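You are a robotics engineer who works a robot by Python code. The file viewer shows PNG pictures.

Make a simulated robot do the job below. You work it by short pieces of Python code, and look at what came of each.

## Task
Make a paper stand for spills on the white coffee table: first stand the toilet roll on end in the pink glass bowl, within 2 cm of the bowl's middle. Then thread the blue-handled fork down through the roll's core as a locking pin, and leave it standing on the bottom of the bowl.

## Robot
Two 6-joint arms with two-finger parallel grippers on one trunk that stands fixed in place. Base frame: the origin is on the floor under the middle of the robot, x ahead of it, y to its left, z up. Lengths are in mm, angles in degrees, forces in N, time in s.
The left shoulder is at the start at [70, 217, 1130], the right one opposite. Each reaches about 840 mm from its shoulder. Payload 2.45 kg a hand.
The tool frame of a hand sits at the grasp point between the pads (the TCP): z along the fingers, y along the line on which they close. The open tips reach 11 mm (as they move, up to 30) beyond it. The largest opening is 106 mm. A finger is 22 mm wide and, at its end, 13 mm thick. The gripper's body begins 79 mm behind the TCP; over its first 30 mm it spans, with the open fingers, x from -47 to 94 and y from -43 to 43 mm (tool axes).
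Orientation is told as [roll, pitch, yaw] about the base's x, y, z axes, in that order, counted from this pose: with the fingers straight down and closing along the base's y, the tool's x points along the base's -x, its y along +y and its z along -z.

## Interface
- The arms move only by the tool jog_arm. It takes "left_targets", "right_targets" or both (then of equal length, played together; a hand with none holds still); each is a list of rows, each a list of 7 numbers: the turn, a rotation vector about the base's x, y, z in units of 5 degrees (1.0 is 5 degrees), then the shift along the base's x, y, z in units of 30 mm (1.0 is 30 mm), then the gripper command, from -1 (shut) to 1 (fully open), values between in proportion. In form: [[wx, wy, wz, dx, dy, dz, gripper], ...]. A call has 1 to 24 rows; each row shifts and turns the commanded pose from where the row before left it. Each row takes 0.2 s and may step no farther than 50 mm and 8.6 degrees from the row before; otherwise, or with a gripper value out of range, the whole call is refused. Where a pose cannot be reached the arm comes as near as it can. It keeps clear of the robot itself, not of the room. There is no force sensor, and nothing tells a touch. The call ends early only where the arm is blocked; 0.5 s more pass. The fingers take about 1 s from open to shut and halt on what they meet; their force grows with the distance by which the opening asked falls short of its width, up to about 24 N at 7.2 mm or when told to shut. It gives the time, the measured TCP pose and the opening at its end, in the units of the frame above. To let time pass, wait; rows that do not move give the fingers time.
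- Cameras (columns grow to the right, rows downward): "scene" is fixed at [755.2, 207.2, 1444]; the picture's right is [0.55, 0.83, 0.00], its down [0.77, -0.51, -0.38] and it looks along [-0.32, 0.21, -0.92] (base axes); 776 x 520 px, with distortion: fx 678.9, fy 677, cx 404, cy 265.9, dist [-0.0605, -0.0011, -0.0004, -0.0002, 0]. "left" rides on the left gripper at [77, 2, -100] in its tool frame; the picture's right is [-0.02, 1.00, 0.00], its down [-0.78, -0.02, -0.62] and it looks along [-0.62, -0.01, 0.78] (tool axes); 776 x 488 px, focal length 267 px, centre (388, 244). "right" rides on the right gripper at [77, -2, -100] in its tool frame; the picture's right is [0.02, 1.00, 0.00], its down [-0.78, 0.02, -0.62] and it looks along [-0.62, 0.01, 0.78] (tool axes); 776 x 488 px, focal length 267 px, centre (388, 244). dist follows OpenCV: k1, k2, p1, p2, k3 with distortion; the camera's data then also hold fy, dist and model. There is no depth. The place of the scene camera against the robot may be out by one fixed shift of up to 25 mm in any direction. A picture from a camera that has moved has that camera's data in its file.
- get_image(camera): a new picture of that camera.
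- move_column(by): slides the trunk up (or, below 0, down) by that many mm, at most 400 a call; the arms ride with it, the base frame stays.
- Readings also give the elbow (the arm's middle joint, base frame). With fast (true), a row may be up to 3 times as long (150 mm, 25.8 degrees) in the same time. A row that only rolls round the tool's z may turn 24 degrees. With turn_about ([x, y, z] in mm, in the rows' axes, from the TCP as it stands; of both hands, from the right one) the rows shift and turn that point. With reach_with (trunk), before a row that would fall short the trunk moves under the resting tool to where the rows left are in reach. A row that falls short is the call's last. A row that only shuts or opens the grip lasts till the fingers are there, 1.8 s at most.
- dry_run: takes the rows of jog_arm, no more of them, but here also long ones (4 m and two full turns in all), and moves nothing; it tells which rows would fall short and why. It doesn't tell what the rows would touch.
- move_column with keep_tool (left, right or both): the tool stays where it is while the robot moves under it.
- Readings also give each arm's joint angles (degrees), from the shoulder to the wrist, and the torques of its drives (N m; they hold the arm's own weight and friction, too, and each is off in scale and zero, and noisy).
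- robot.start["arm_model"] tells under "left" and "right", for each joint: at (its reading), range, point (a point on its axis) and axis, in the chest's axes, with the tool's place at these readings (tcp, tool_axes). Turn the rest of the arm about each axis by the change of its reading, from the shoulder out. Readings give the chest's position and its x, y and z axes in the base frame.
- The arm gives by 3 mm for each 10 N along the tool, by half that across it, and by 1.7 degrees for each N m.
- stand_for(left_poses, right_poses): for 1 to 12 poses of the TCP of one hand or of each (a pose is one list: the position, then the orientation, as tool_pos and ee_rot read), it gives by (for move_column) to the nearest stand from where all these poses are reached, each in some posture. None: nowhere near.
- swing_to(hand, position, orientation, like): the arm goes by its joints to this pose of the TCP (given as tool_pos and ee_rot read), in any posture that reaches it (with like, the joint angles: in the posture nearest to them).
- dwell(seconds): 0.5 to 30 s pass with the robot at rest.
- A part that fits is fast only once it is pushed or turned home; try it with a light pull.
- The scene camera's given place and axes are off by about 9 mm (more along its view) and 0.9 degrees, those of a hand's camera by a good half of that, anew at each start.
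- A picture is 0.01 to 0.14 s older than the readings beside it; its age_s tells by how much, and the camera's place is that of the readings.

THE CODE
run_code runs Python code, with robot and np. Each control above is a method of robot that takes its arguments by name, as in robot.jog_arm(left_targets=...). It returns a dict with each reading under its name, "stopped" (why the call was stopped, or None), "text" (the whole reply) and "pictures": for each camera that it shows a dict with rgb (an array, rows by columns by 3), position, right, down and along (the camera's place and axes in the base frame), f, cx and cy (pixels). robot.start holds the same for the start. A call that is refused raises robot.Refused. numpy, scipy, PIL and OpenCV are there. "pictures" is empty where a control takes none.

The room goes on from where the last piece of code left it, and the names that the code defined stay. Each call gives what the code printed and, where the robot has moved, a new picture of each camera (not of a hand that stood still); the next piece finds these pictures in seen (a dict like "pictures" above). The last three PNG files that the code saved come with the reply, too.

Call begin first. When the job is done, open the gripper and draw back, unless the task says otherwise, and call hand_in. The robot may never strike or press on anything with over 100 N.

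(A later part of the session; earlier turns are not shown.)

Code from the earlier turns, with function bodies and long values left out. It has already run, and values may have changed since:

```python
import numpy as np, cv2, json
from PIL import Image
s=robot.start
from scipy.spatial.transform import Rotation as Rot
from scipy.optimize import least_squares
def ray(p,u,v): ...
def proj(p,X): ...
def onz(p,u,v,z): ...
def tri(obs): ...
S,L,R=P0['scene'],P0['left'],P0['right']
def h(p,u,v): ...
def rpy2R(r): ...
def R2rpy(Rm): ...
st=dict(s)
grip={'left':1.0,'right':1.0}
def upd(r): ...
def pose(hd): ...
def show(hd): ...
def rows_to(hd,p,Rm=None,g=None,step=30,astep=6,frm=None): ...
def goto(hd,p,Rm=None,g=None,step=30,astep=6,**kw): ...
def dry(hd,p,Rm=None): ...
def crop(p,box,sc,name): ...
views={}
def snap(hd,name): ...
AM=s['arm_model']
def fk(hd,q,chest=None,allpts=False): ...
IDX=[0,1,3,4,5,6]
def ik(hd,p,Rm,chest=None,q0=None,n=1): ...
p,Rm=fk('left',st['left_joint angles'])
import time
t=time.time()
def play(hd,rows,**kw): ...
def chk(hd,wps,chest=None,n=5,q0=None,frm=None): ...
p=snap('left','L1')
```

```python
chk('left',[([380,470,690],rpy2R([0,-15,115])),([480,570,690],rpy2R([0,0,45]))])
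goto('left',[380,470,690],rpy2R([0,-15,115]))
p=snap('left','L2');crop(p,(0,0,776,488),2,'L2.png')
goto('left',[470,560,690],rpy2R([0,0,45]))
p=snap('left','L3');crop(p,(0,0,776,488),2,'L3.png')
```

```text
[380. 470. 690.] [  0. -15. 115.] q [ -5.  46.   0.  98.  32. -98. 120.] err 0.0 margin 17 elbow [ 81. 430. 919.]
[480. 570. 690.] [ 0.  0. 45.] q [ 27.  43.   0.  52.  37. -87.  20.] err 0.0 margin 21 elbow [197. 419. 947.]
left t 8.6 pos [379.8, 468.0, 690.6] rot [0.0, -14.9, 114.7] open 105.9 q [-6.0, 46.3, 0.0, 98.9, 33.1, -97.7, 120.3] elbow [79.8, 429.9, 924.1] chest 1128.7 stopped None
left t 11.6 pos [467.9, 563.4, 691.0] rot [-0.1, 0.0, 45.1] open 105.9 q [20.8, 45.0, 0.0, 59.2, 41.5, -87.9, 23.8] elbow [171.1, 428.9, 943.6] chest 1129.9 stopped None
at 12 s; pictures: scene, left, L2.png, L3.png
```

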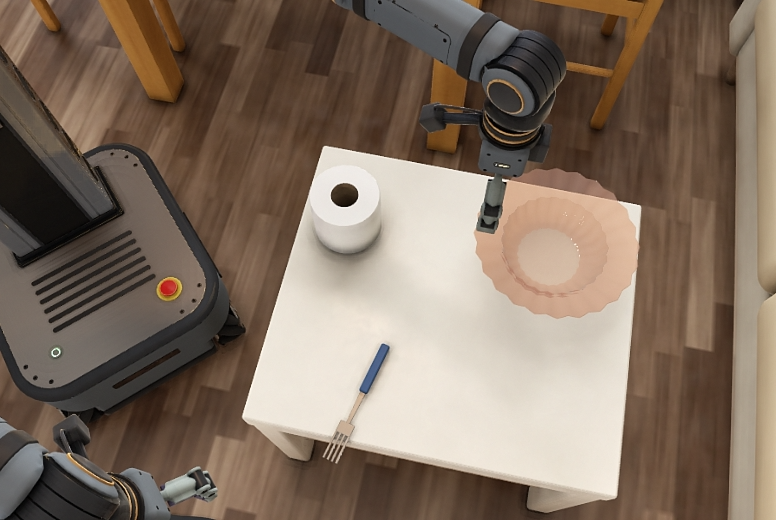

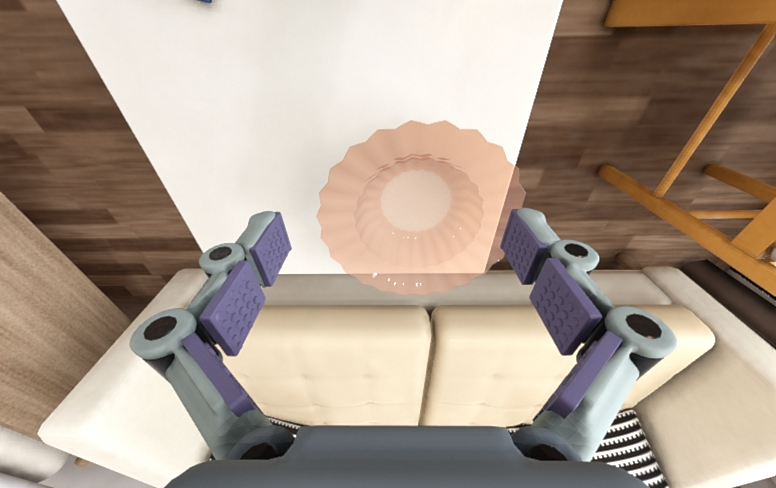

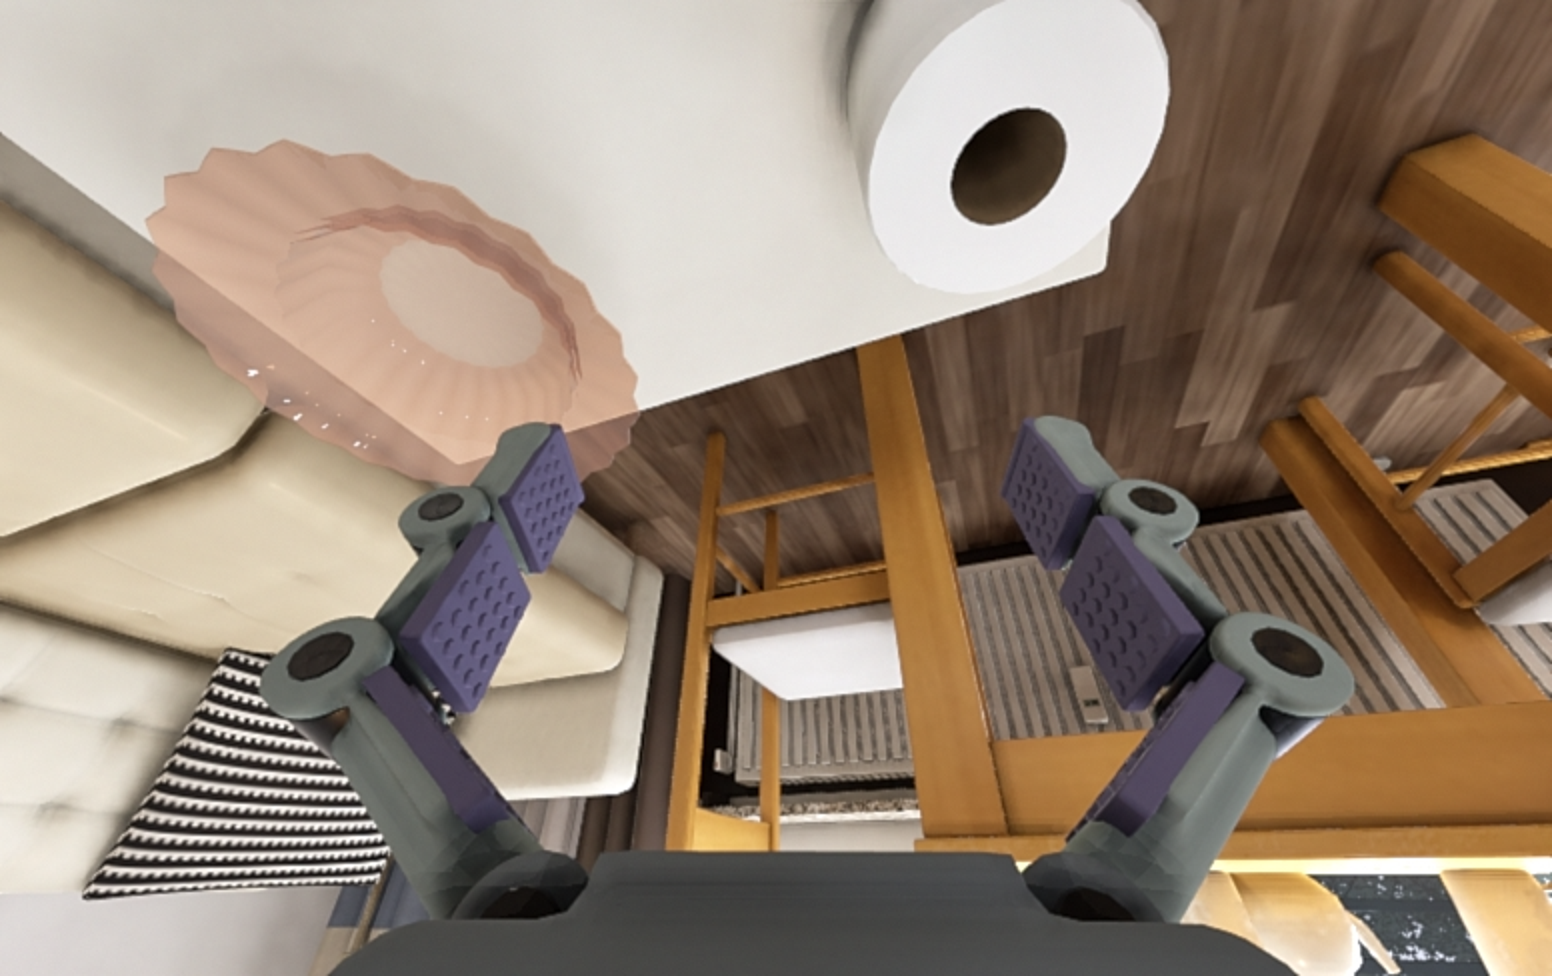

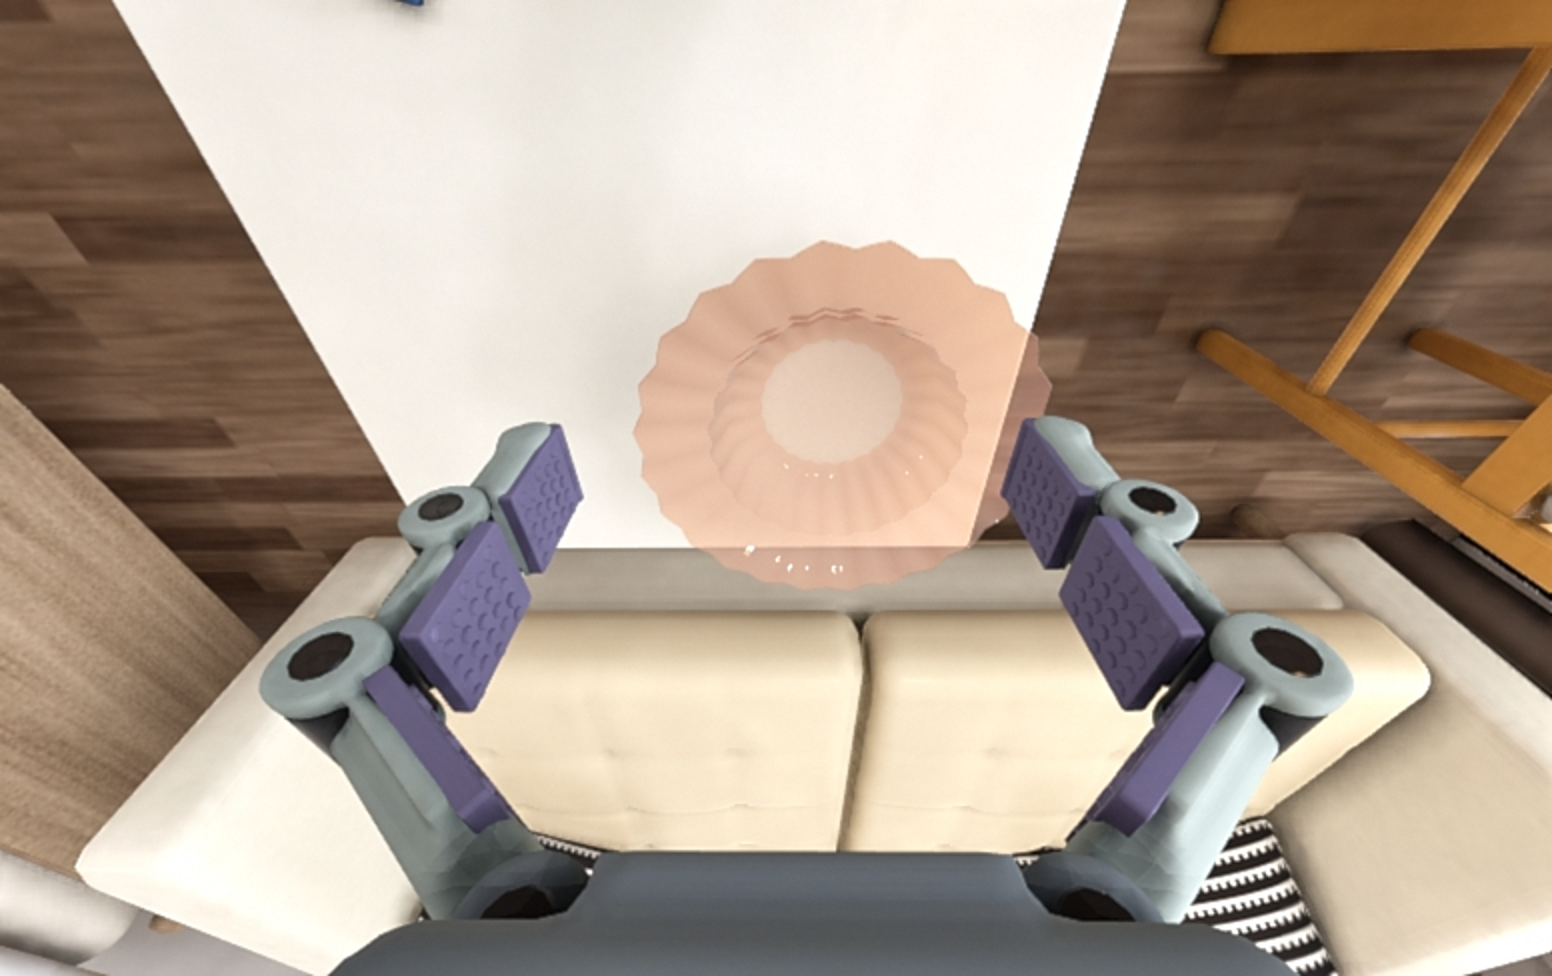

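```python
views['S']=dict(S);views['S']['hand']='scene'
def H(u,v): return (u/2-0.25,v/2-0.25)
pts={ 'NL':{'S':H(648,292),'L0':H(1143,129),'L1':H(1125,38),'L2':H(1105,270)},
 'NR':{'S':H(484,833),'L0':H(586,607),'L1':H(84,49)},
 'FR':{'S':H(1234,992),'L0':H(953,799),'R0':H(1303,555),'L1':H(490,695)},
 'FL':{'S':H(1283,411),'L0':H(1404,640),'L1':H(925,693),'L2':H(458,464),'L3':H(968,546)},
 'he':{'S':H(770,689),'L0':H(859,630),'R0':H(1469,47),'L1':H(524,403)},
 'hs':{'S':H(728,784),'L0':H(781,657),'R0':H(1283,142),'L1':H(394,382)},
 'tip':{'S':H(660,920),'L0':H(687,690),'R0':H(1078,249),'L1':H(208,347)},
 'estop':{'S':H(337,575),'L0':H(523,102)}}
def blob_edge(p,seed,fn,win=60):
    im=p['rgb'].astype(np.float32);u,v=seed
    sc=4;x0=max(0,int(u)-win);y0=max(0,int(v)-win)
    sub=cv2.resize(im[y0:int(v)+win,x0:int(u)+win],None,fx=sc,fy=sc,interpolation=cv2.INTER_CUBIC)
    m=fn(sub).astype(np.uint8)
    n,lab=cv2.connectedComponents(m);l=lab[int((v-y0)*sc),int((u-x0)*sc)]
    c=max(cv2.findContours((lab==l).astype(np.uint8),cv2.RETR_EXTERNAL,cv2.CHAIN_APPROX_NONE)[0],key=len)[:,0,:].astype(float)
    c=(c+.5)/sc-.5+[x0,y0]
    return c[::max(1,len(c)//24)]
dark=lambda a:a.mean(2)<150
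circ={'hole':{'S':blob_edge(S,(344,194),dark),'L1':blob_edge(views['L1'],(414,144),dark),'L2':blob_edge(views['L2'],(504,83),dark)}}
for n,sd in(('S',(548,256)),('L1',(407,309)),('L2',(230,150)),('L3',(416,200))):
    a=views[n]['rgb'].astype(int);print(n,[tuple(a[sd[1],sd[0]+k]) for k in (0,10,20,30,40,45)])
crop(views['L3'],(300,100,540,310),5,'a.png');crop(views['L2'],(60,60,330,250),5,'b.png');crop(views['L1'],(320,270,500,385),7,'c.png')
```

```text
S [(np.int64(210), np.int64(183), np.int64(161)), (np.int64(209), np.int64(184), np.int64(162)), (np.int64(212), np.int64(187), np.int64(164)), (np.int64(208), np.int64(181), np.int64(158)), (np.int64(204), np.int64(166), np.int64(141)), (np.int64(206), np.int64(167), np.int64(142))]
L1 [(np.int64(226), np.int64(199), np.int64(179)), (np.int64(225), np.int64(198), np.int64(178)), (np.int64(220), np.int64(194), np.int64(173)), (np.int64(214), np.int64(173), np.int64(148)), (np.int64(226), np.int64(182), np.int64(154)), (np.int64(211), np.int64(166), np.int64(142))]
L2 [(np.int64(203), np.int64(179), np.int64(162)), (np.int64(199), np.int64(176), np.int64(158)), (np.int64(197), np.int64(174), np.int64(155)), (np.int64(190), np.int64(166), np.int64(147)), (np.int64(157), np.int64(114), np.int64(96)), (np.int64(150), np.int64(109), np.int64(95))]
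L3 [(np.int64(230), np.int64(204), np.int64(183)), (np.int64(229), np.int64(202), np.int64(182)), (np.int64(227), np.int64(201), np.int64(180)), (np.int64(222), np.int64(196), np.int64(176)), (np.int64(217), np.int64(174), np.int64(149)), (np.int64(221), np.int64(177), np.int64(149))]
at 12 s; pictures: a.png, b.png, c.png
```

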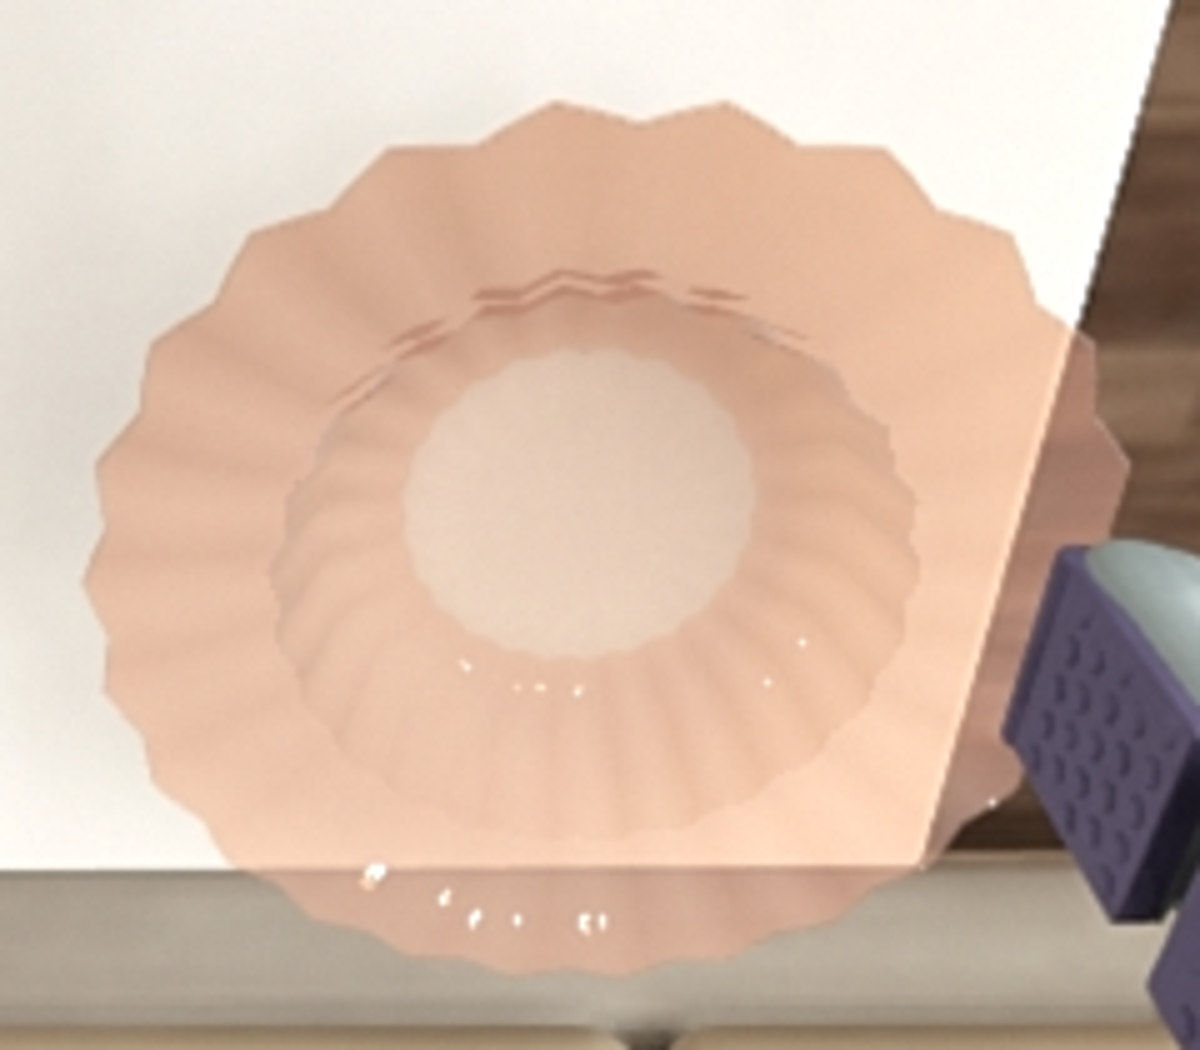

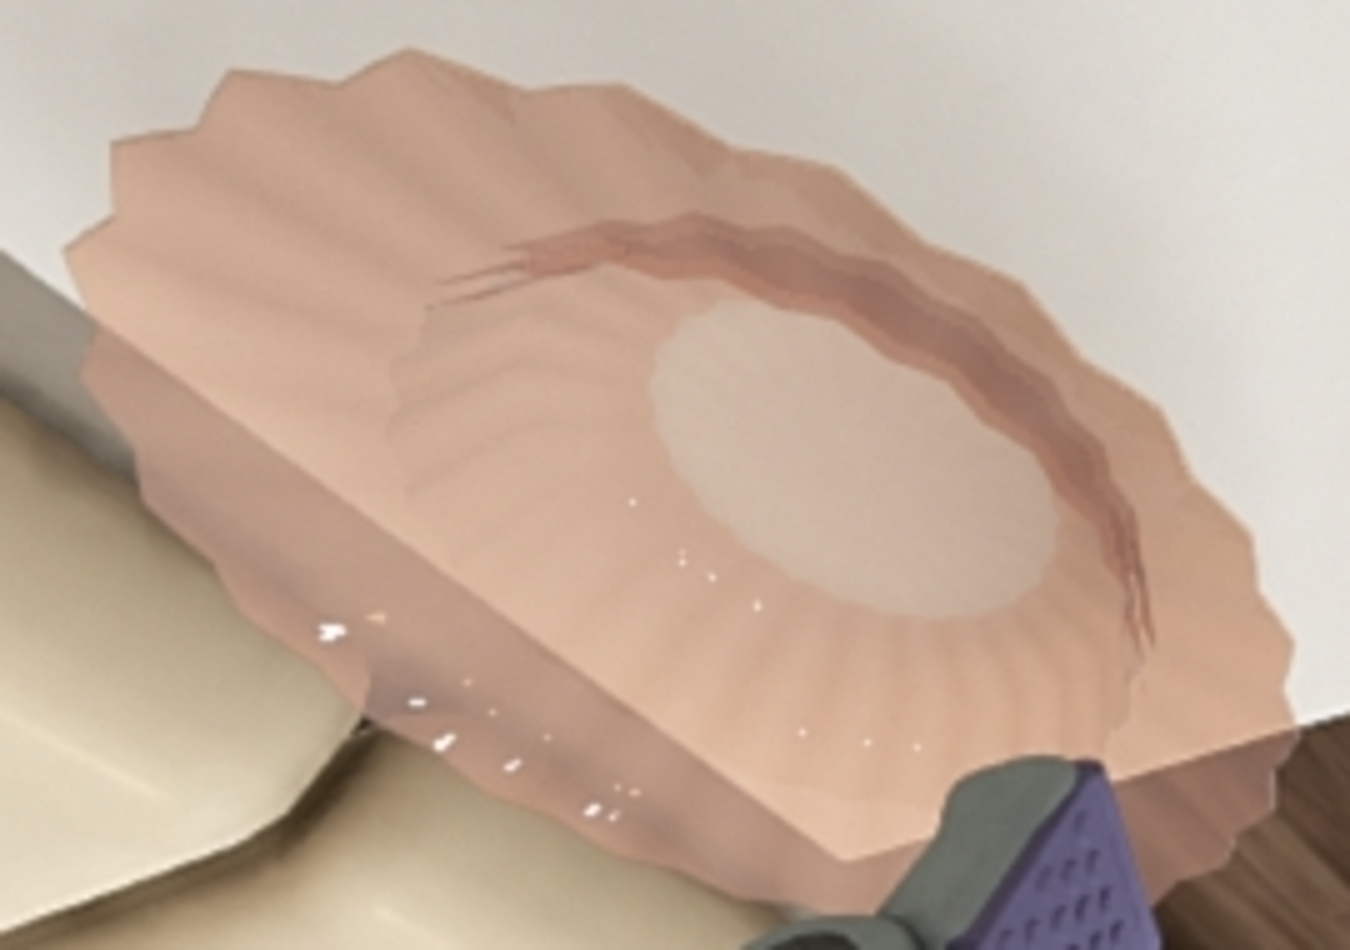

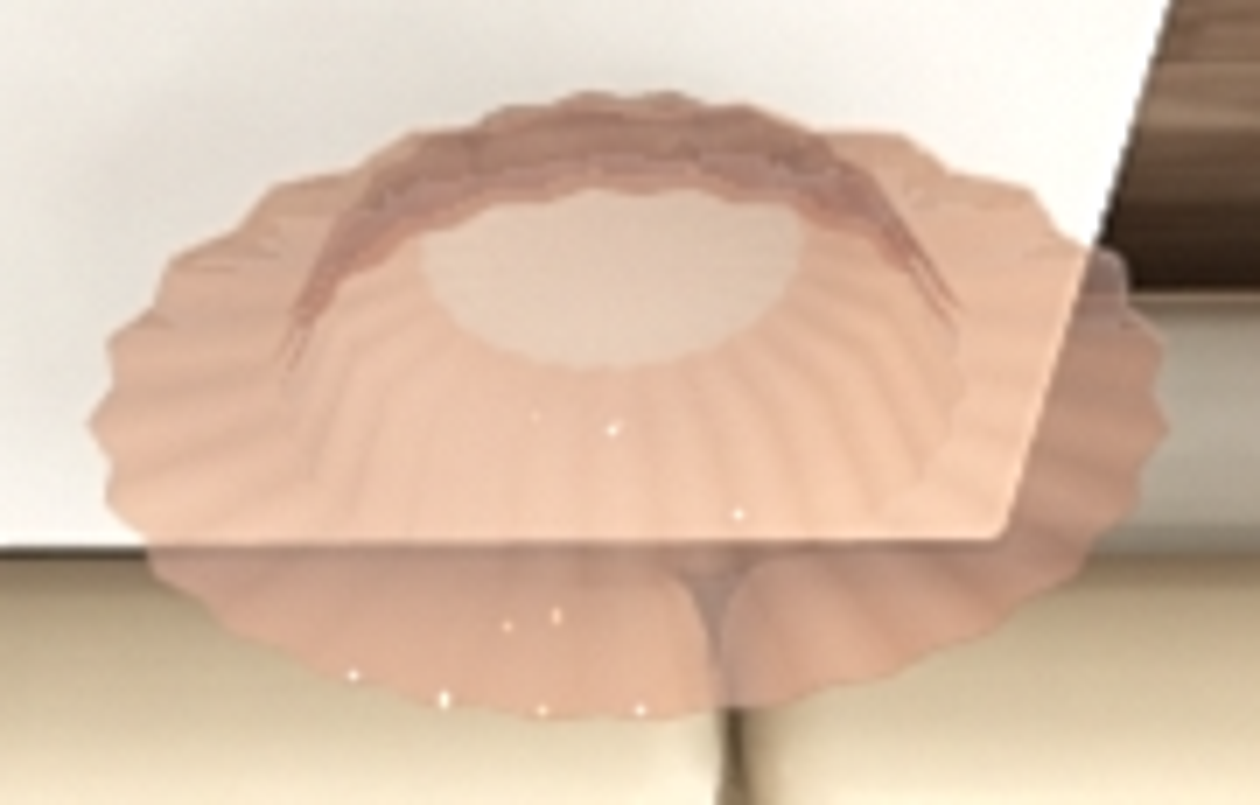

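```python
def C(box,sc,l): return np.array([[(u+.5)/sc-.5+box[0],(v+.5)/sc-.5+box[1]] for u,v in l])
def HH(l): return np.array([H(*x) for x in l])
circ['bb']={'L3':C((300,100),5,[(403,510),(590,348),(756,500),(570,660),(460,392),(715,392),(700,615),(450,620)]),
 'L2':C((60,60),5,[(650,390),(700,505),(800,585),(935,618),(1030,590),(1058,525),(680,315)]),
 'L1':C((320,270),7,[(420,245),(460,320),(610,372),(760,318),(803,240)]),
 'S':HH([(1035,515),(1097,456),(1160,513),(1097,570)])}
circ['rim']={'L3':C((300,100),5,[(558,100),(727,100),(886,149),(1013,234),(1131,465),(388,148),(251,233),(151,345),(96,464),(82,581),(104,689),(152,781),(315,919),(510,974),(620,975),(835,919)]),
 'L2':C((60,60),5,[(64,250),(112,143),(230,69),(409,47),(622,83),(834,166),(1020,283),(1160,405),(1251,528),(1295,644),(80,376),(142,496),(240,610)]),
 'L1':C((320,270),7,[(88,424),(106,340),(168,260),(272,186),(1030,187),(902,133),(1164,339),(1170,428),(1140,503),(105,501),(155,574),(590,91),(672,91),(650,719)]),
 'S':HH([(948,467),(1113,336),(1278,497),(1117,637),(1160,634),(1073,630),(1155,343)])}
circ['step']={'L3':C((300,100),5,[(268,575),(920,560),(916,500),(283,500),(590,838),(380,780),(830,745)]),
 'S':HH([(1004,490),(1216,495),(1108,393)]), 'L2':C((60,60),5,[(390,420),(425,310),(1140,680)])}
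circ['roll']={'L1':HH([(698,280),(964,258),(825,405),(835,134),(735,367),(920,364)]),'L2':HH([(868,190),(965,293),(1169,90),(905,275),(900,85),(1110,222)]),'S':HH([(620,392),(761,388),(692,330),(690,451)])}
circ['rollb']={'L1':HH([(820,110),(780,118),(860,119)]),'S':HH([(694,506),(650,490),(740,488)]),'L0':HH([(990,343),(930,365),(896,410),(1040,356)])}
def camfix(p,dc):
    q=dict(p);M=np.stack([p['right'],p['down'],p['along']],1).astype(float)
    U,_,Vt=np.linalg.svd(M);M=U@Vt
    q['position']=np.array(p['position'])+M@dc[:3]
    M=M@Rot.from_rotvec(np.radians(dc[3:6])).as_matrix()
    q['right'],q['down'],q['along']=M.T
    return q
def rays(p,uv):
    uv=np.atleast_2d(uv).astype(float);fy=p.get('fy',p['f'])
    if 'dist' in p:
        K=np.array([[p['f'],0,p['cx']],[0,fy,p['cy']],[0,0,1.]]);xy=cv2.undistortPoints(uv[:,None,:],K,np.array(p['dist'],float))[:,0]
    else: xy=(uv-[p['cx'],p['cy']])/[p['f'],fy]
    return xy[:,:1]*p['right']+xy[:,1:]*p['down']+p['along']
def circres(p,uv,c):
    d=rays(p,uv);X=p['position']+d*((c[2]-p['position'][2])/d[:,2:3])
    v=X[:,:2]-c[:2];r=np.linalg.norm(v,axis=1,keepdims=True);Y=np.c_[c[:2]+v/r*c[3],np.full(len(v),c[2])]
    a=np.arctan2(v[:,1],v[:,0])+.01;Y2=np.c_[c[0]+c[3]*np.cos(a),c[1]+c[3]*np.sin(a),np.full(len(v),c[2])]
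    py=proj(p,Y);t=proj(p,Y2)-py;t/=np.linalg.norm(t,axis=1,keepdims=True);e=uv-py
    return e[:,0]*t[:,1]-e[:,1]*t[:,0]
c0={'hole':[303,415,555,20],'roll':[303,415,555,52],'rollb':[303,415,455,52],'bb':[530,655,460,46],'rim':[530,655,530,115],'step':[530,655,500,75]}
def bundle():
    global cal,fitP,fitC,cams
    vn=sorted({v for o in list(pts.values())+list(circ.values()) for v in o});pn=list(pts);cn=list(circ)
    x0=np.r_[np.zeros(18+6*len(vn)),np.concatenate([tri([(views[v],*uv) for v,uv in pts[k].items()])[0] for k in pn]),np.concatenate([c0[k] for k in cn])]
    def un(x):
        cal={'left':x[:6],'right':x[6:12],'scene':x[12:18]};o=18
        cams={v:camfix(views[v],cal[views[v]['hand']]+x[o+6*i:o+6*i+6]) for i,v in enumerate(vn)};o+=6*len(vn)
        P={k:x[o+3*i:o+3*i+3] for i,k in enumerate(pn)};o+=3*len(pn)
        Cc={k:x[o+4*i:o+4*i+4] for i,k in enumerate(cn)}
        return cal,cams,P,Cc
    def f(x):
        cal,cams,P,Cc=un(x);r=[]
        for k in pn:
            for v,uv in pts[k].items(): r.append((proj(cams[v],P[k])[0]-uv)/.7)
        for k in cn:
            for v,uv in circ[k].items(): r.append(circres(cams[v],uv,Cc[k])/(.7*max(1,np.sqrt(len(uv)/6))))
        for hd in('left','right'): r.append(cal[hd]/[3,3,4,.4,.4,.4])
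        r.append(cal['scene']/[15,15,18,.7,.7,.7])
        r.append((x[18:18+6*len(vn)].reshape(-1,6)/[.7,.7,.7,.12,.12,.12]).ravel())
        z=np.array([P[k][2] for k in('NL','NR','FR','FL')]);r.append((z-z.mean())/.5)
        r.append((Cc['hole'][:3]-Cc['roll'][:3])/.5);r.append((Cc['rollb']-np.r_[Cc['roll'][:2],z.mean(),Cc['roll'][3]])/1)
        r.append((Cc['bb'][:2]-Cc['rim'][:2])/1);r.append((Cc['step'][:2]-Cc['rim'][:2])/1)
        return np.concatenate(r)
    r=least_squares(f,x0,loss='soft_l1',x_scale='jac',max_nfev=30)
    cal,cams,fitP,fitC=un(r.x);print('rms',np.sqrt(np.mean(r.fun**2)),np.abs(r.fun).max())
    for d in(cal,fitP,fitC):
        for k,v in d.items(): print(k,np.array2string(v,precision=2))
bundle()
```

```text
rms 0.42828593764376194 1.951608197925826
left [-2.23  0.22  3.57 -0.04 -0.07 -0.57]
right [-1.05  0.78  0.07 -0.07 -0.2  -0.05]
scene [19.67 -2.15  2.88  0.51  0.5  -0.56]
NL [153.26 472.12 449.8 ]
NR [488.85 137.5  449.75]
FR [875.42 524.27 449.93]
FL [538.85 859.88 449.78]
he [512.18 370.76 456.48]
hs [554.84 303.95 455.77]
tip [612.25 212.8  454.26]
estop [146.97 116.36 257.9 ]
hole [306.23 429.99 549.79  20.34]
bb [528.24 669.68 451.65  50.6 ]
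rim [528.05 669.66 513.53 126.87]
step [528.02 669.67 497.64  83.06]
roll [305.88 430.1  549.66  52.23]
rollb [305.48 428.63 450.96  51.53]
at 12 s; pictures: none, as the robot has not moved
```

```python
B=np.array([528.1,669.7]);RC=np.array([306.1,430.0])
u45=np.array([1,1])/2**.5
for ch in (800,850,900,950,1000):
  for yaw in(-45,135):
    for z in (540,625):
      q,e=ik('left',np.r_[B-35*u45,z],rpy2R([0,0,yaw]),ch,[60,45,0,30,20,-90,yaw-35])
      print(ch,yaw,z,q.round(),'%.1f'%e,fk('left',q,ch,True)[2][3].round())
for yaw in(-45,135):
    print(robot.stand_for(left_poses=[[*(B-35*u45),540,0,0,yaw],[*(B-35*u45),625,0,0,yaw]])['text'])
```

```text
800 -45 540 [  59.   47.    0.   34.   23. -101.  -83.] 0.0 [258. 436. 722.]
800 -45 625 [  70.   47.    0.   34.   15. -110.  -85.] 0.0 [270. 436. 759.]
800 135 540 [  59.   47.    0.   34.   23. -101.   97.] 0.0 [258. 436. 722.]
800 135 625 [  70.   47.    0.   34.   15. -110.   95.] 0.0 [270. 436. 759.]
850 -45 540 [ 57.  46.   0.  28.  23. -94. -84.] 0.0 [260. 431. 763.]
850 -45 625 [  63.   48.    0.   35.   21. -105.  -84.] 0.0 [262. 438. 784.]
850 135 540 [ 57.  46.   0.  28.  23. -94.  96.] 0.0 [260. 431. 763.]
850 135 625 [  63.   48.    0.   35.   21. -105.   96.] 0.0 [262. 438. 784.]
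900 -45 540 [ 64.  43.   0.  11.  18. -82. -88.] 1.9 [278. 422. 832.]
900 -45 625 [ 58.  47.   0.  33.  23. -99. -83.] 0.0 [258. 435. 818.]
900 135 540 [ 64.  43.   0.  11.  18. -82.  92.] 1.9 [278. 422. 832.]
900 135 625 [ 58.  47.   0.  33.  23. -99.  97.] 0.0 [258. 435. 818.]
950 -45 540 [ 58.  42.   0.  11.  21. -76. -88.] 12.9 [273. 417. 859.]
950 -45 625 [ 58.  45.   0.  25.  22. -91. -85.] 0.0 [263. 428. 863.]
950 135 540 [ 58.  42.   0.  11.  21. -76.  92.] 12.9 [273. 417. 859.]
950 135 625 [ 58.  45.   0.  25.  22. -91.  95.] 0.0 [264. 428. 863.]
1000 -45 540 [ 53.  41.   0.  11.  24. -70. -87.] 27.1 [268. 412. 887.]
1000 -45 625 [ 62.  43.   0.  11.  19. -80. -88.] 4.8 [276. 420. 925.]
1000 135 540 [ 53.  41.   0.  11.  24. -70.  93.] 27.1 [268. 412. 887.]
1000 135 625 [ 62.  43.   0.  11.  19. -80.  92.] 4.9 [276. 420. 925.]
by: None
by: None
at 12 s; pictures: scene
```

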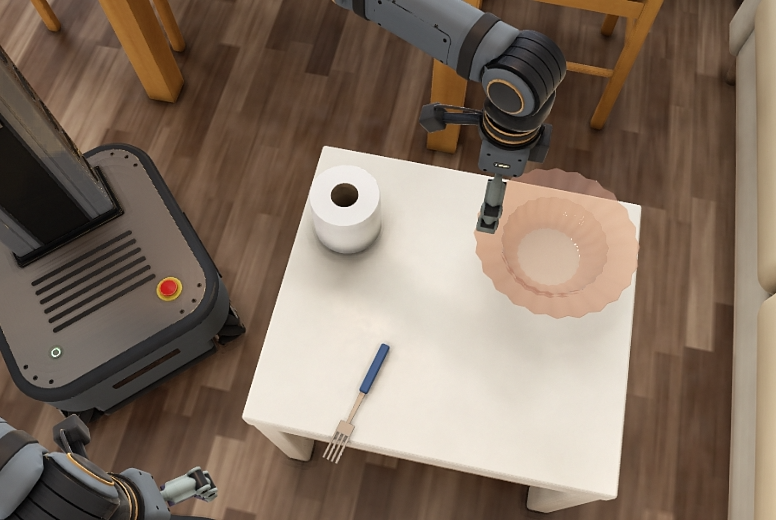

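```python
for d in (35,45,55,70,90):
  for z in (540,620):
    print(d,z,[robot.stand_for(left_poses=[[*(B-d*u45),z,0,0,yaw]])['text'] for yaw in (-45,45,135)])
r=dry('left',np.r_[B-35*u45,620],rpy2R([0,0,-45]))
r=dry('left',np.r_[B-35*u45,540],rpy2R([0,0,-45]))
```

```text
35 540 ['by: None', 'by: None', 'by: None']
35 620 ['by: None', 'by: None', 'by: None']
45 540 ['by: None', 'by: None', 'by: None']
45 620 ['by: None', 'by: None', 'by: None']
55 540 ['by: -400.0', 'by: -400.0', 'by: -400.0']
55 620 ['by: -300.0', 'by: -300.0', 'by: -300.0']
70 540 ['by: -300.0', 'by: -300.0', 'by: -300.0']
70 620 ['by: -300.0', 'by: -300.0', 'by: -300.0']
90 540 ['by: -300.0', 'by: -300.0', 'by: -300.0']
90 620 ['by: -300.0', 'by: -300.0', 'by: -300.0']
left hand would fall short: row 1 (row 1: the arm is stretched; short by 56.0 mm and 43.0 degrees; the last pose is in reach with the trunk moved by -200.0 mm; with reach_with the robot looks for a place from which the rows are in reach)
left hand would fall short: row 1 (row 1: the arm is stretched; short by 108.0 mm and 54.0 degrees; the last pose is in reach with the trunk moved by -250.0 mm; with reach_with the robot looks for a place from which the rows are in reach)
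at 12 s; pictures: scene
```

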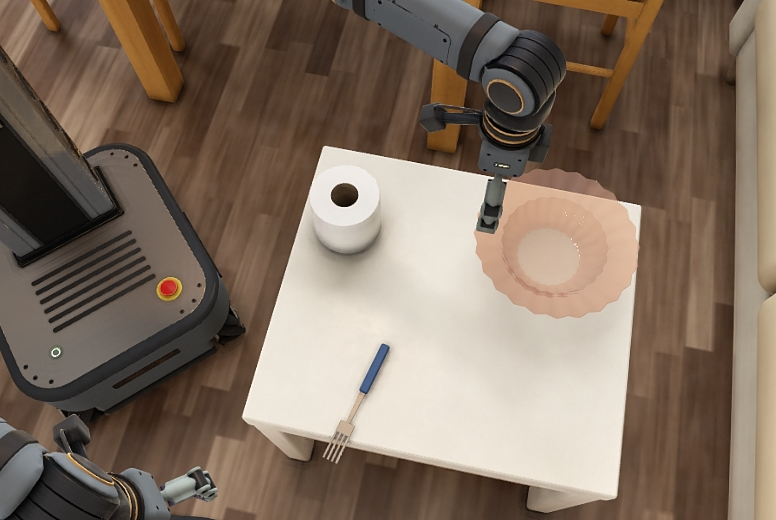

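```python
print('bed floor line',onz(R,0,78,0),onz(R,490,392,0), 'bed top',onz(R,0,305,500),onz(R,140,346,500))
print('right');
chk('right',[([600,40,800],rpy2R([0,-15,20])),([560,180,960],rpy2R([0,-35,85]))])
print('left pick')
for yaw in(-45,135):
    chk('left',[([*(RC-35*u45),640],rpy2R([0,0,yaw])),([*(RC-35*u45),535],rpy2R([0,0,yaw])),([*(RC-35*u45),630],rpy2R([0,0,yaw])),([440,570,630],rpy2R([0,0,yaw]))])
```

```text
bed floor line [ 641.9 -972.3    0. ] [2429.4  766.5    0. ] bed top [ 923.2 -654.4  500. ] [1051.7 -478.1  500. ]
right
[600.  40. 800.] [ -0. -15.  20.] q [ 76. -23.   0.   2.  -4. -71.   3.] err 66.9 margin 0 elbow [ 344. -100. 1092.]
[560. 180. 960.] [  0. -35.  85.] q [ 89. -23.   0.   2.  36. -82. -67.] err 87.4 margin 0 elbow [ 345. -100. 1155.]
left pick
[281.4 405.3 640. ] [  0.   0. -45.] q [-41.  70.   0. 113.  55. -60. -20.] err 0.0 margin 25 elbow [  27.  497. 1035.]
[281.4 405.3 535. ] [  0.   0. -45.] q [-25.  37.   0.  92.  36. -66. -43.] err 0.0 margin 30 elbow [ -5. 396. 903.]
[281.4 405.3 630. ] [  0.   0. -45.] q [-38.  64.   0. 111.  52. -63. -24.] err 0.0 margin 28 elbow [  13.  485. 1010.]
[440. 570. 630.] [  0.   0. -45.] q [ 18.  43.   0.  52.  41. -79. -70.] err 0.0 margin 36 elbow [166. 419. 931.]
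[281.4 405.3 640. ] [  0.   0. 135.] q [-41.  70.   0. 113.  55. -60. 160.] err 0.0 margin 12 elbow [  27.  497. 1035.]
[281.4 405.3 535. ] [  0.   0. 135.] q [-25.  37.   0.  92.  36. -66. 137.] err 0.0 margin 19 elbow [ -5. 396. 903.]
[281.4 405.3 630. ] [  0.   0. 135.] q [-38.  64.   0. 111.  52. -63. 156.] err 0.0 margin 16 elbow [  13.  485. 1010.]
[440. 570. 630.] [  0.   0. 135.] q [ 18.  43.   0.  52.  41. -79. 110.] err 0.0 margin 25 elbow [166. 419. 931.]
at 12 s; pictures: none, as the robot has not moved
```

```python
for wp in [([560,-10,800],rpy2R([0,-15,30])),([500,30,900],rpy2R([0,-35,70]))],[([560,-30,800],rpy2R([0,-15,30])),([540,40,920],rpy2R([0,-40,70]))],[([560,-30,800],rpy2R([0,-15,30])),([560,40,920],rpy2R([0,-40,80]))]:
    chk('right',[([560,-30,704],rpy2R([0,0,0]))]+wp)
Rp=rpy2R([0,0,-45])
goto('left',[*(RC-35*u45),650],Rp,g=0.1)
p=snap('left','L4');crop(p,(0,0,776,488),2,'L4.png')
```

```text
[560. -30. 704.] [0. 0. 0.] q [ 66. -19.   0.   2.  -8. -75.  21.] err 47.0 margin 0 elbow [ 340. -118. 1045.]
[560. -10. 800.] [  0. -15.  30.] q [ 76. -21.   0.   2.  -3. -76.  -9.] err 108.4 margin 0 elbow [ 346. -108. 1090.]
[500.  30. 900.] [  0. -35.  70.] q [ 84. -17.   0.   2.  28. -85. -60.] err 172.5 margin 0 elbow [ 357. -129. 1128.]
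[560. -30. 704.] [0. 0. 0.] q [ 66. -19.   0.   2.  -8. -75.  21.] err 47.0 margin 0 elbow [ 340. -118. 1045.]
[560. -30. 800.] [  0. -15.  30.] q [ 76. -19.   0.   2.  -2. -76. -11.] err 114.1 margin 0 elbow [ 350. -119. 1090.]
[540.  40. 920.] [  0. -40.  70.] q [ 85. -15.   0.   2.  34. -82. -63.] err 148.0 margin 0 elbow [ 359. -139. 1134.]
[560. -30. 704.] [0. 0. 0.] q [ 66. -19.   0.   2.  -8. -75.  21.] err 47.0 margin 0 elbow [ 340. -118. 1045.]
[560. -30. 800.] [  0. -15.  30.] q [ 76. -19.   0.   2.  -2. -76. -11.] err 114.1 margin 0 elbow [ 350. -119. 1090.]
[560.  40. 920.] [  0. -40.  80.] q [ 85. -14.   0.   2.  37. -85. -74.] err 127.8 margin 0 elbow [ 361. -147. 1132.]
left t 16.0 pos [281.3, 403.0, 646.1] rot [-0.2, -0.2, -44.7] open 58.0 q [-45.2, 78.6, 0.0, 114.8, 58.5, -53.9, -14.2] elbow [51.1, 508.3, 1067.5] chest 1129.3 stopped None
at 16 s; pictures: scene, left, L4.png
```

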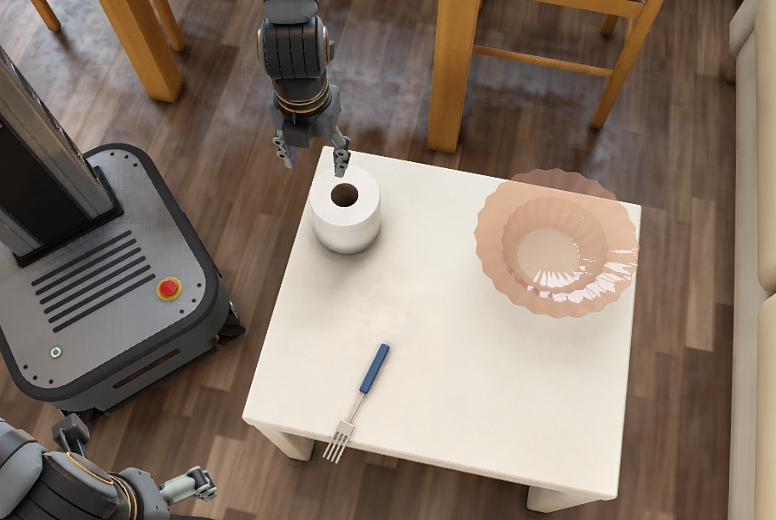

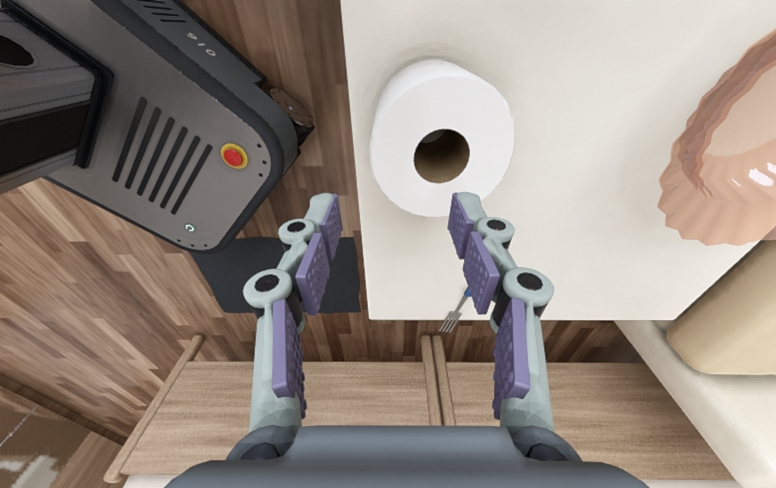

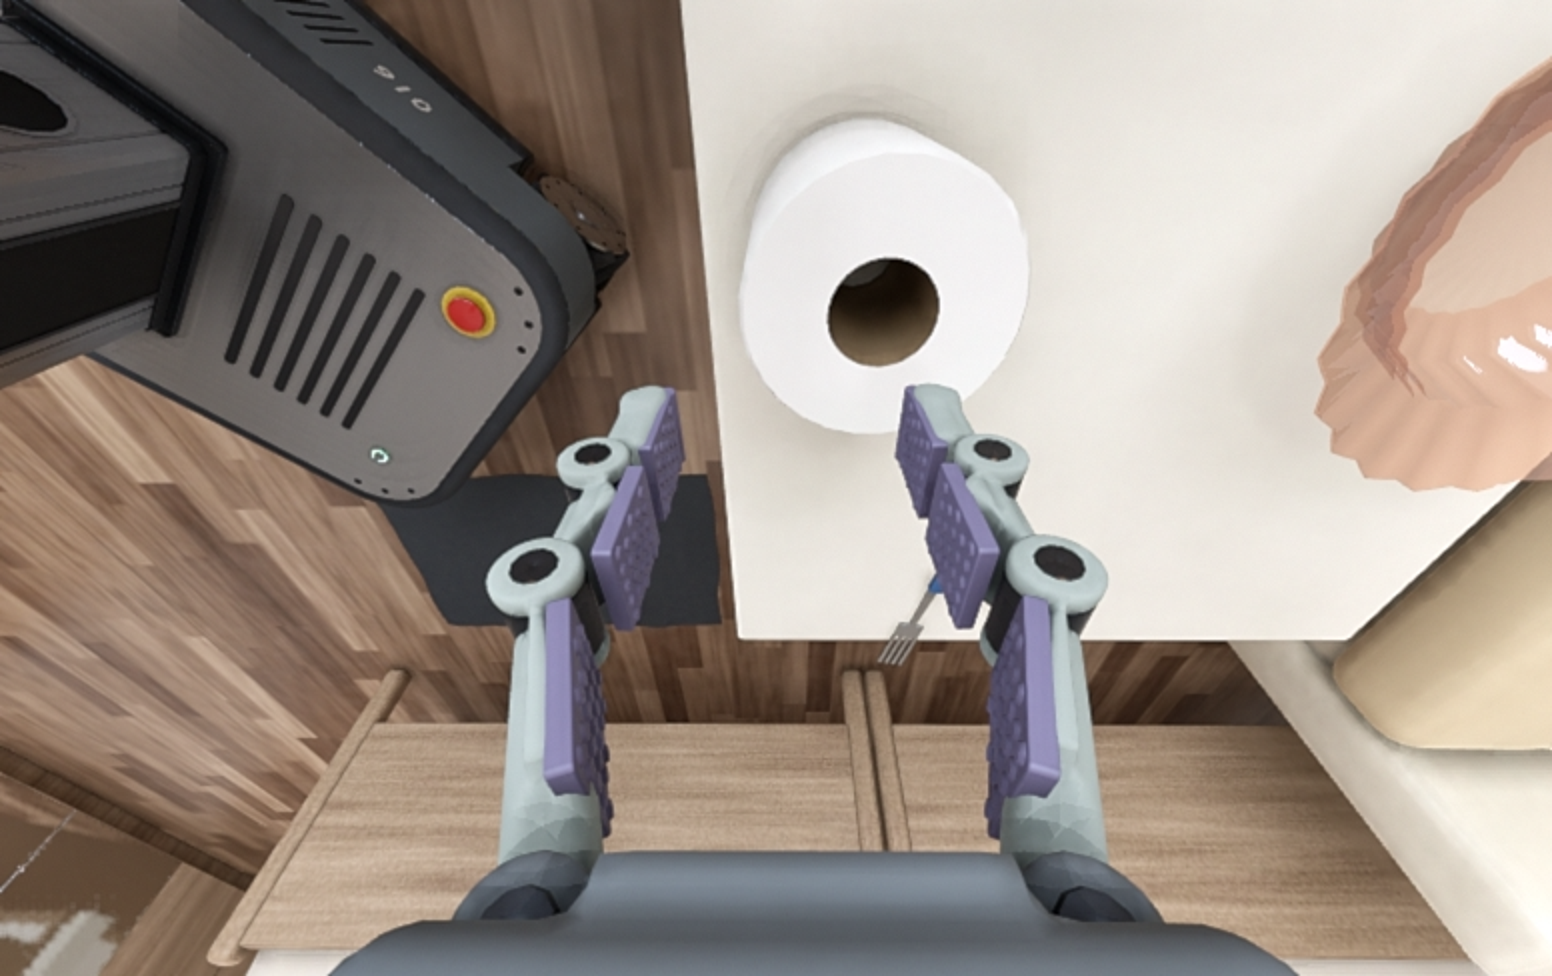

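```python
circ['hole']['L4']=blob_edge(views['L4'],(442,156),dark)
circ['roll']['L4']=HH([(742,305),(1028,270),(870,434),(890,153),(790,408)])
pts['NR']['L4']=H(739,638);pts['FR']['L4']=H(1348,638);pts['tip']['L4']=H(892,661);pts['estop']['L4']=H(466,314)
bundle()
def fx(p): return camfix(p,cal[p['hand']])
def toolpt(p,u,v,x):
    o,d=ray(fx(p),u,v);t,Rm=p['tcp'];o=Rm.T@(o-t);d=Rm.T@d
    return o+d*(x-o[0])/d[0]
p=views['L4']
for n,uv in dict(tipR=(910,386),tipRback=(955,392),padRend=(940,447),knuck=(992,450),knuckout=(1028,458),pad2a=(950,465),pad2b=(998,550),kn2=(1060,563),kn2out=(1107,578),tipL=(676,390),padLend=(652,455)).items(): print(n,toolpt(p,*H(*uv),11))
q0=np.array([50,-15,0,45,-10,-80,20.])
chk('right',[([540,-60,704],rpy2R([0,0,0])),([520,-60,800],rpy2R([0,-15,30])),([520,0,920],rpy2R([0,-40,70]))],q0=q0)
```

```text
rms 0.4400893541686569 2.132332924041488
left [-2.1  -0.16  3.18 -0.09 -0.12 -0.57]
right [-1.48  0.88 -0.02 -0.1  -0.2  -0.06]
scene [18.59 -2.6   2.24  0.47  0.55 -0.59]
NL [153.14 471.94 449.73]
NR [488.94 137.02 449.73]
FR [875.94 524.19 449.93]
FL [539.04 859.88 449.74]
he [512.37 370.48 456.28]
hs [555.05 303.6  455.62]
tip [612.62 212.53 453.93]
estop [146.55 115.77 255.27]
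hole [306.05 429.7  549.48  20.37]
bb [528.35 669.58 451.52  50.65]
rim [528.12 669.55 513.42 127.02]
step [528.12 669.58 497.53  83.15]
roll [305.89 429.63 549.58  52.12]
rollb [305.46 428.44 450.89  51.65]
tipR [11.  31.7 23.4]
tipRback [11.  42.2 20. ]
padRend [11.  32.9 -4.1]
knuck [11.  43.5 -5.4]
knuckout [11.  49.9 -8.4]
pad2a [ 11.   33.4 -10.6]
pad2b [ 11.   35.4 -34.9]
kn2 [ 11.   44.5 -37.9]
kn2out [ 11.   50.5 -41.2]
tipL [ 11.  -27.6  22.6]
padLend [ 11.  -28.3  -6.1]
[540. -60. 704.] [0. 0. 0.] q [ 27. -21.   0.  71. -19. -99.   7.] err 3.6 margin 0 elbow [ 221. -108.  896.]
[520. -60. 800.] [  0. -15.  30.] q [  19.  -23.    0.  100.  -14. -106.  -30.] err 20.6 margin 0 elbow [ 187. -100.  880.]
[520.   0. 920.] [  0. -40.  70.] q [  25.  -22.    0.  108.   17. -114.  -54.] err 19.1 margin 0 elbow [ 214. -105.  893.]
at 16 s; pictures: none, as the robot has not moved
```

```python
chk('right',[([570,-40,704],rpy2R([0,0,0])),([570,-50,790],rpy2R([0,-15,35])),([560,-10,890],rpy2R([0,-35,80]))],q0=q0)
def settle(hd,p,Rm,tol=.8,n=3):
    for i in range(n):
        p0,Rc=pose(hd)
        if np.linalg.norm(p0-p)<tol and Rot.from_matrix(Rm@Rc.T).magnitude()<np.radians(.5): break
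        play(hd,rows_to(hd,p,Rm))
    show(hd)
RC=np.array([306.0,429.7]);B=np.array([528.2,669.6])
G=np.r_[RC-34.7*u45,590]
goto('left',G,Rp,step=15);settle('left',G,Rp)
p=snap('left','L5');crop(p,(0,0,776,488),2,'L5.png')
```

```text
[570. -40. 704.] [0. 0. 0.] q [ 35. -21.   0.  58. -17. -95.  11.] err 1.6 margin 0 elbow [ 254. -110.  920.]
[570. -50. 790.] [ -0. -15.  35.] q [  26.  -23.    0.   87.  -14. -101.  -31.] err 0.5 margin 0 elbow [ 217. -101.  897.]
[560. -10. 890.] [ -0. -35.  80.] q [  34.  -15.    0.   90.   23. -112.  -61.] err 0.0 margin 1 elbow [ 256. -140.  909.]
left t 17.5 pos [281.4, 405.1, 592.9] rot [0.2, -0.2, -45.2] open 58.0 q [-33.1, 50.8, 0.0, 105.3, 44.5, -66.9, -32.3] elbow [-6.1, 448.3, 955.0] chest 1129.3 stopped None
left t 19.9 pos [280.5, 405.3, 591.0] rot [0.3, 0.4, -45.2] open 58.0 q [-32.7, 49.8, 0.0, 105.0, 43.4, -67.6, -32.5] elbow [-10.3, 442.9, 954.0] chest 1129.3 stopped None
at 20 s; pictures: scene, left, L5.png
```

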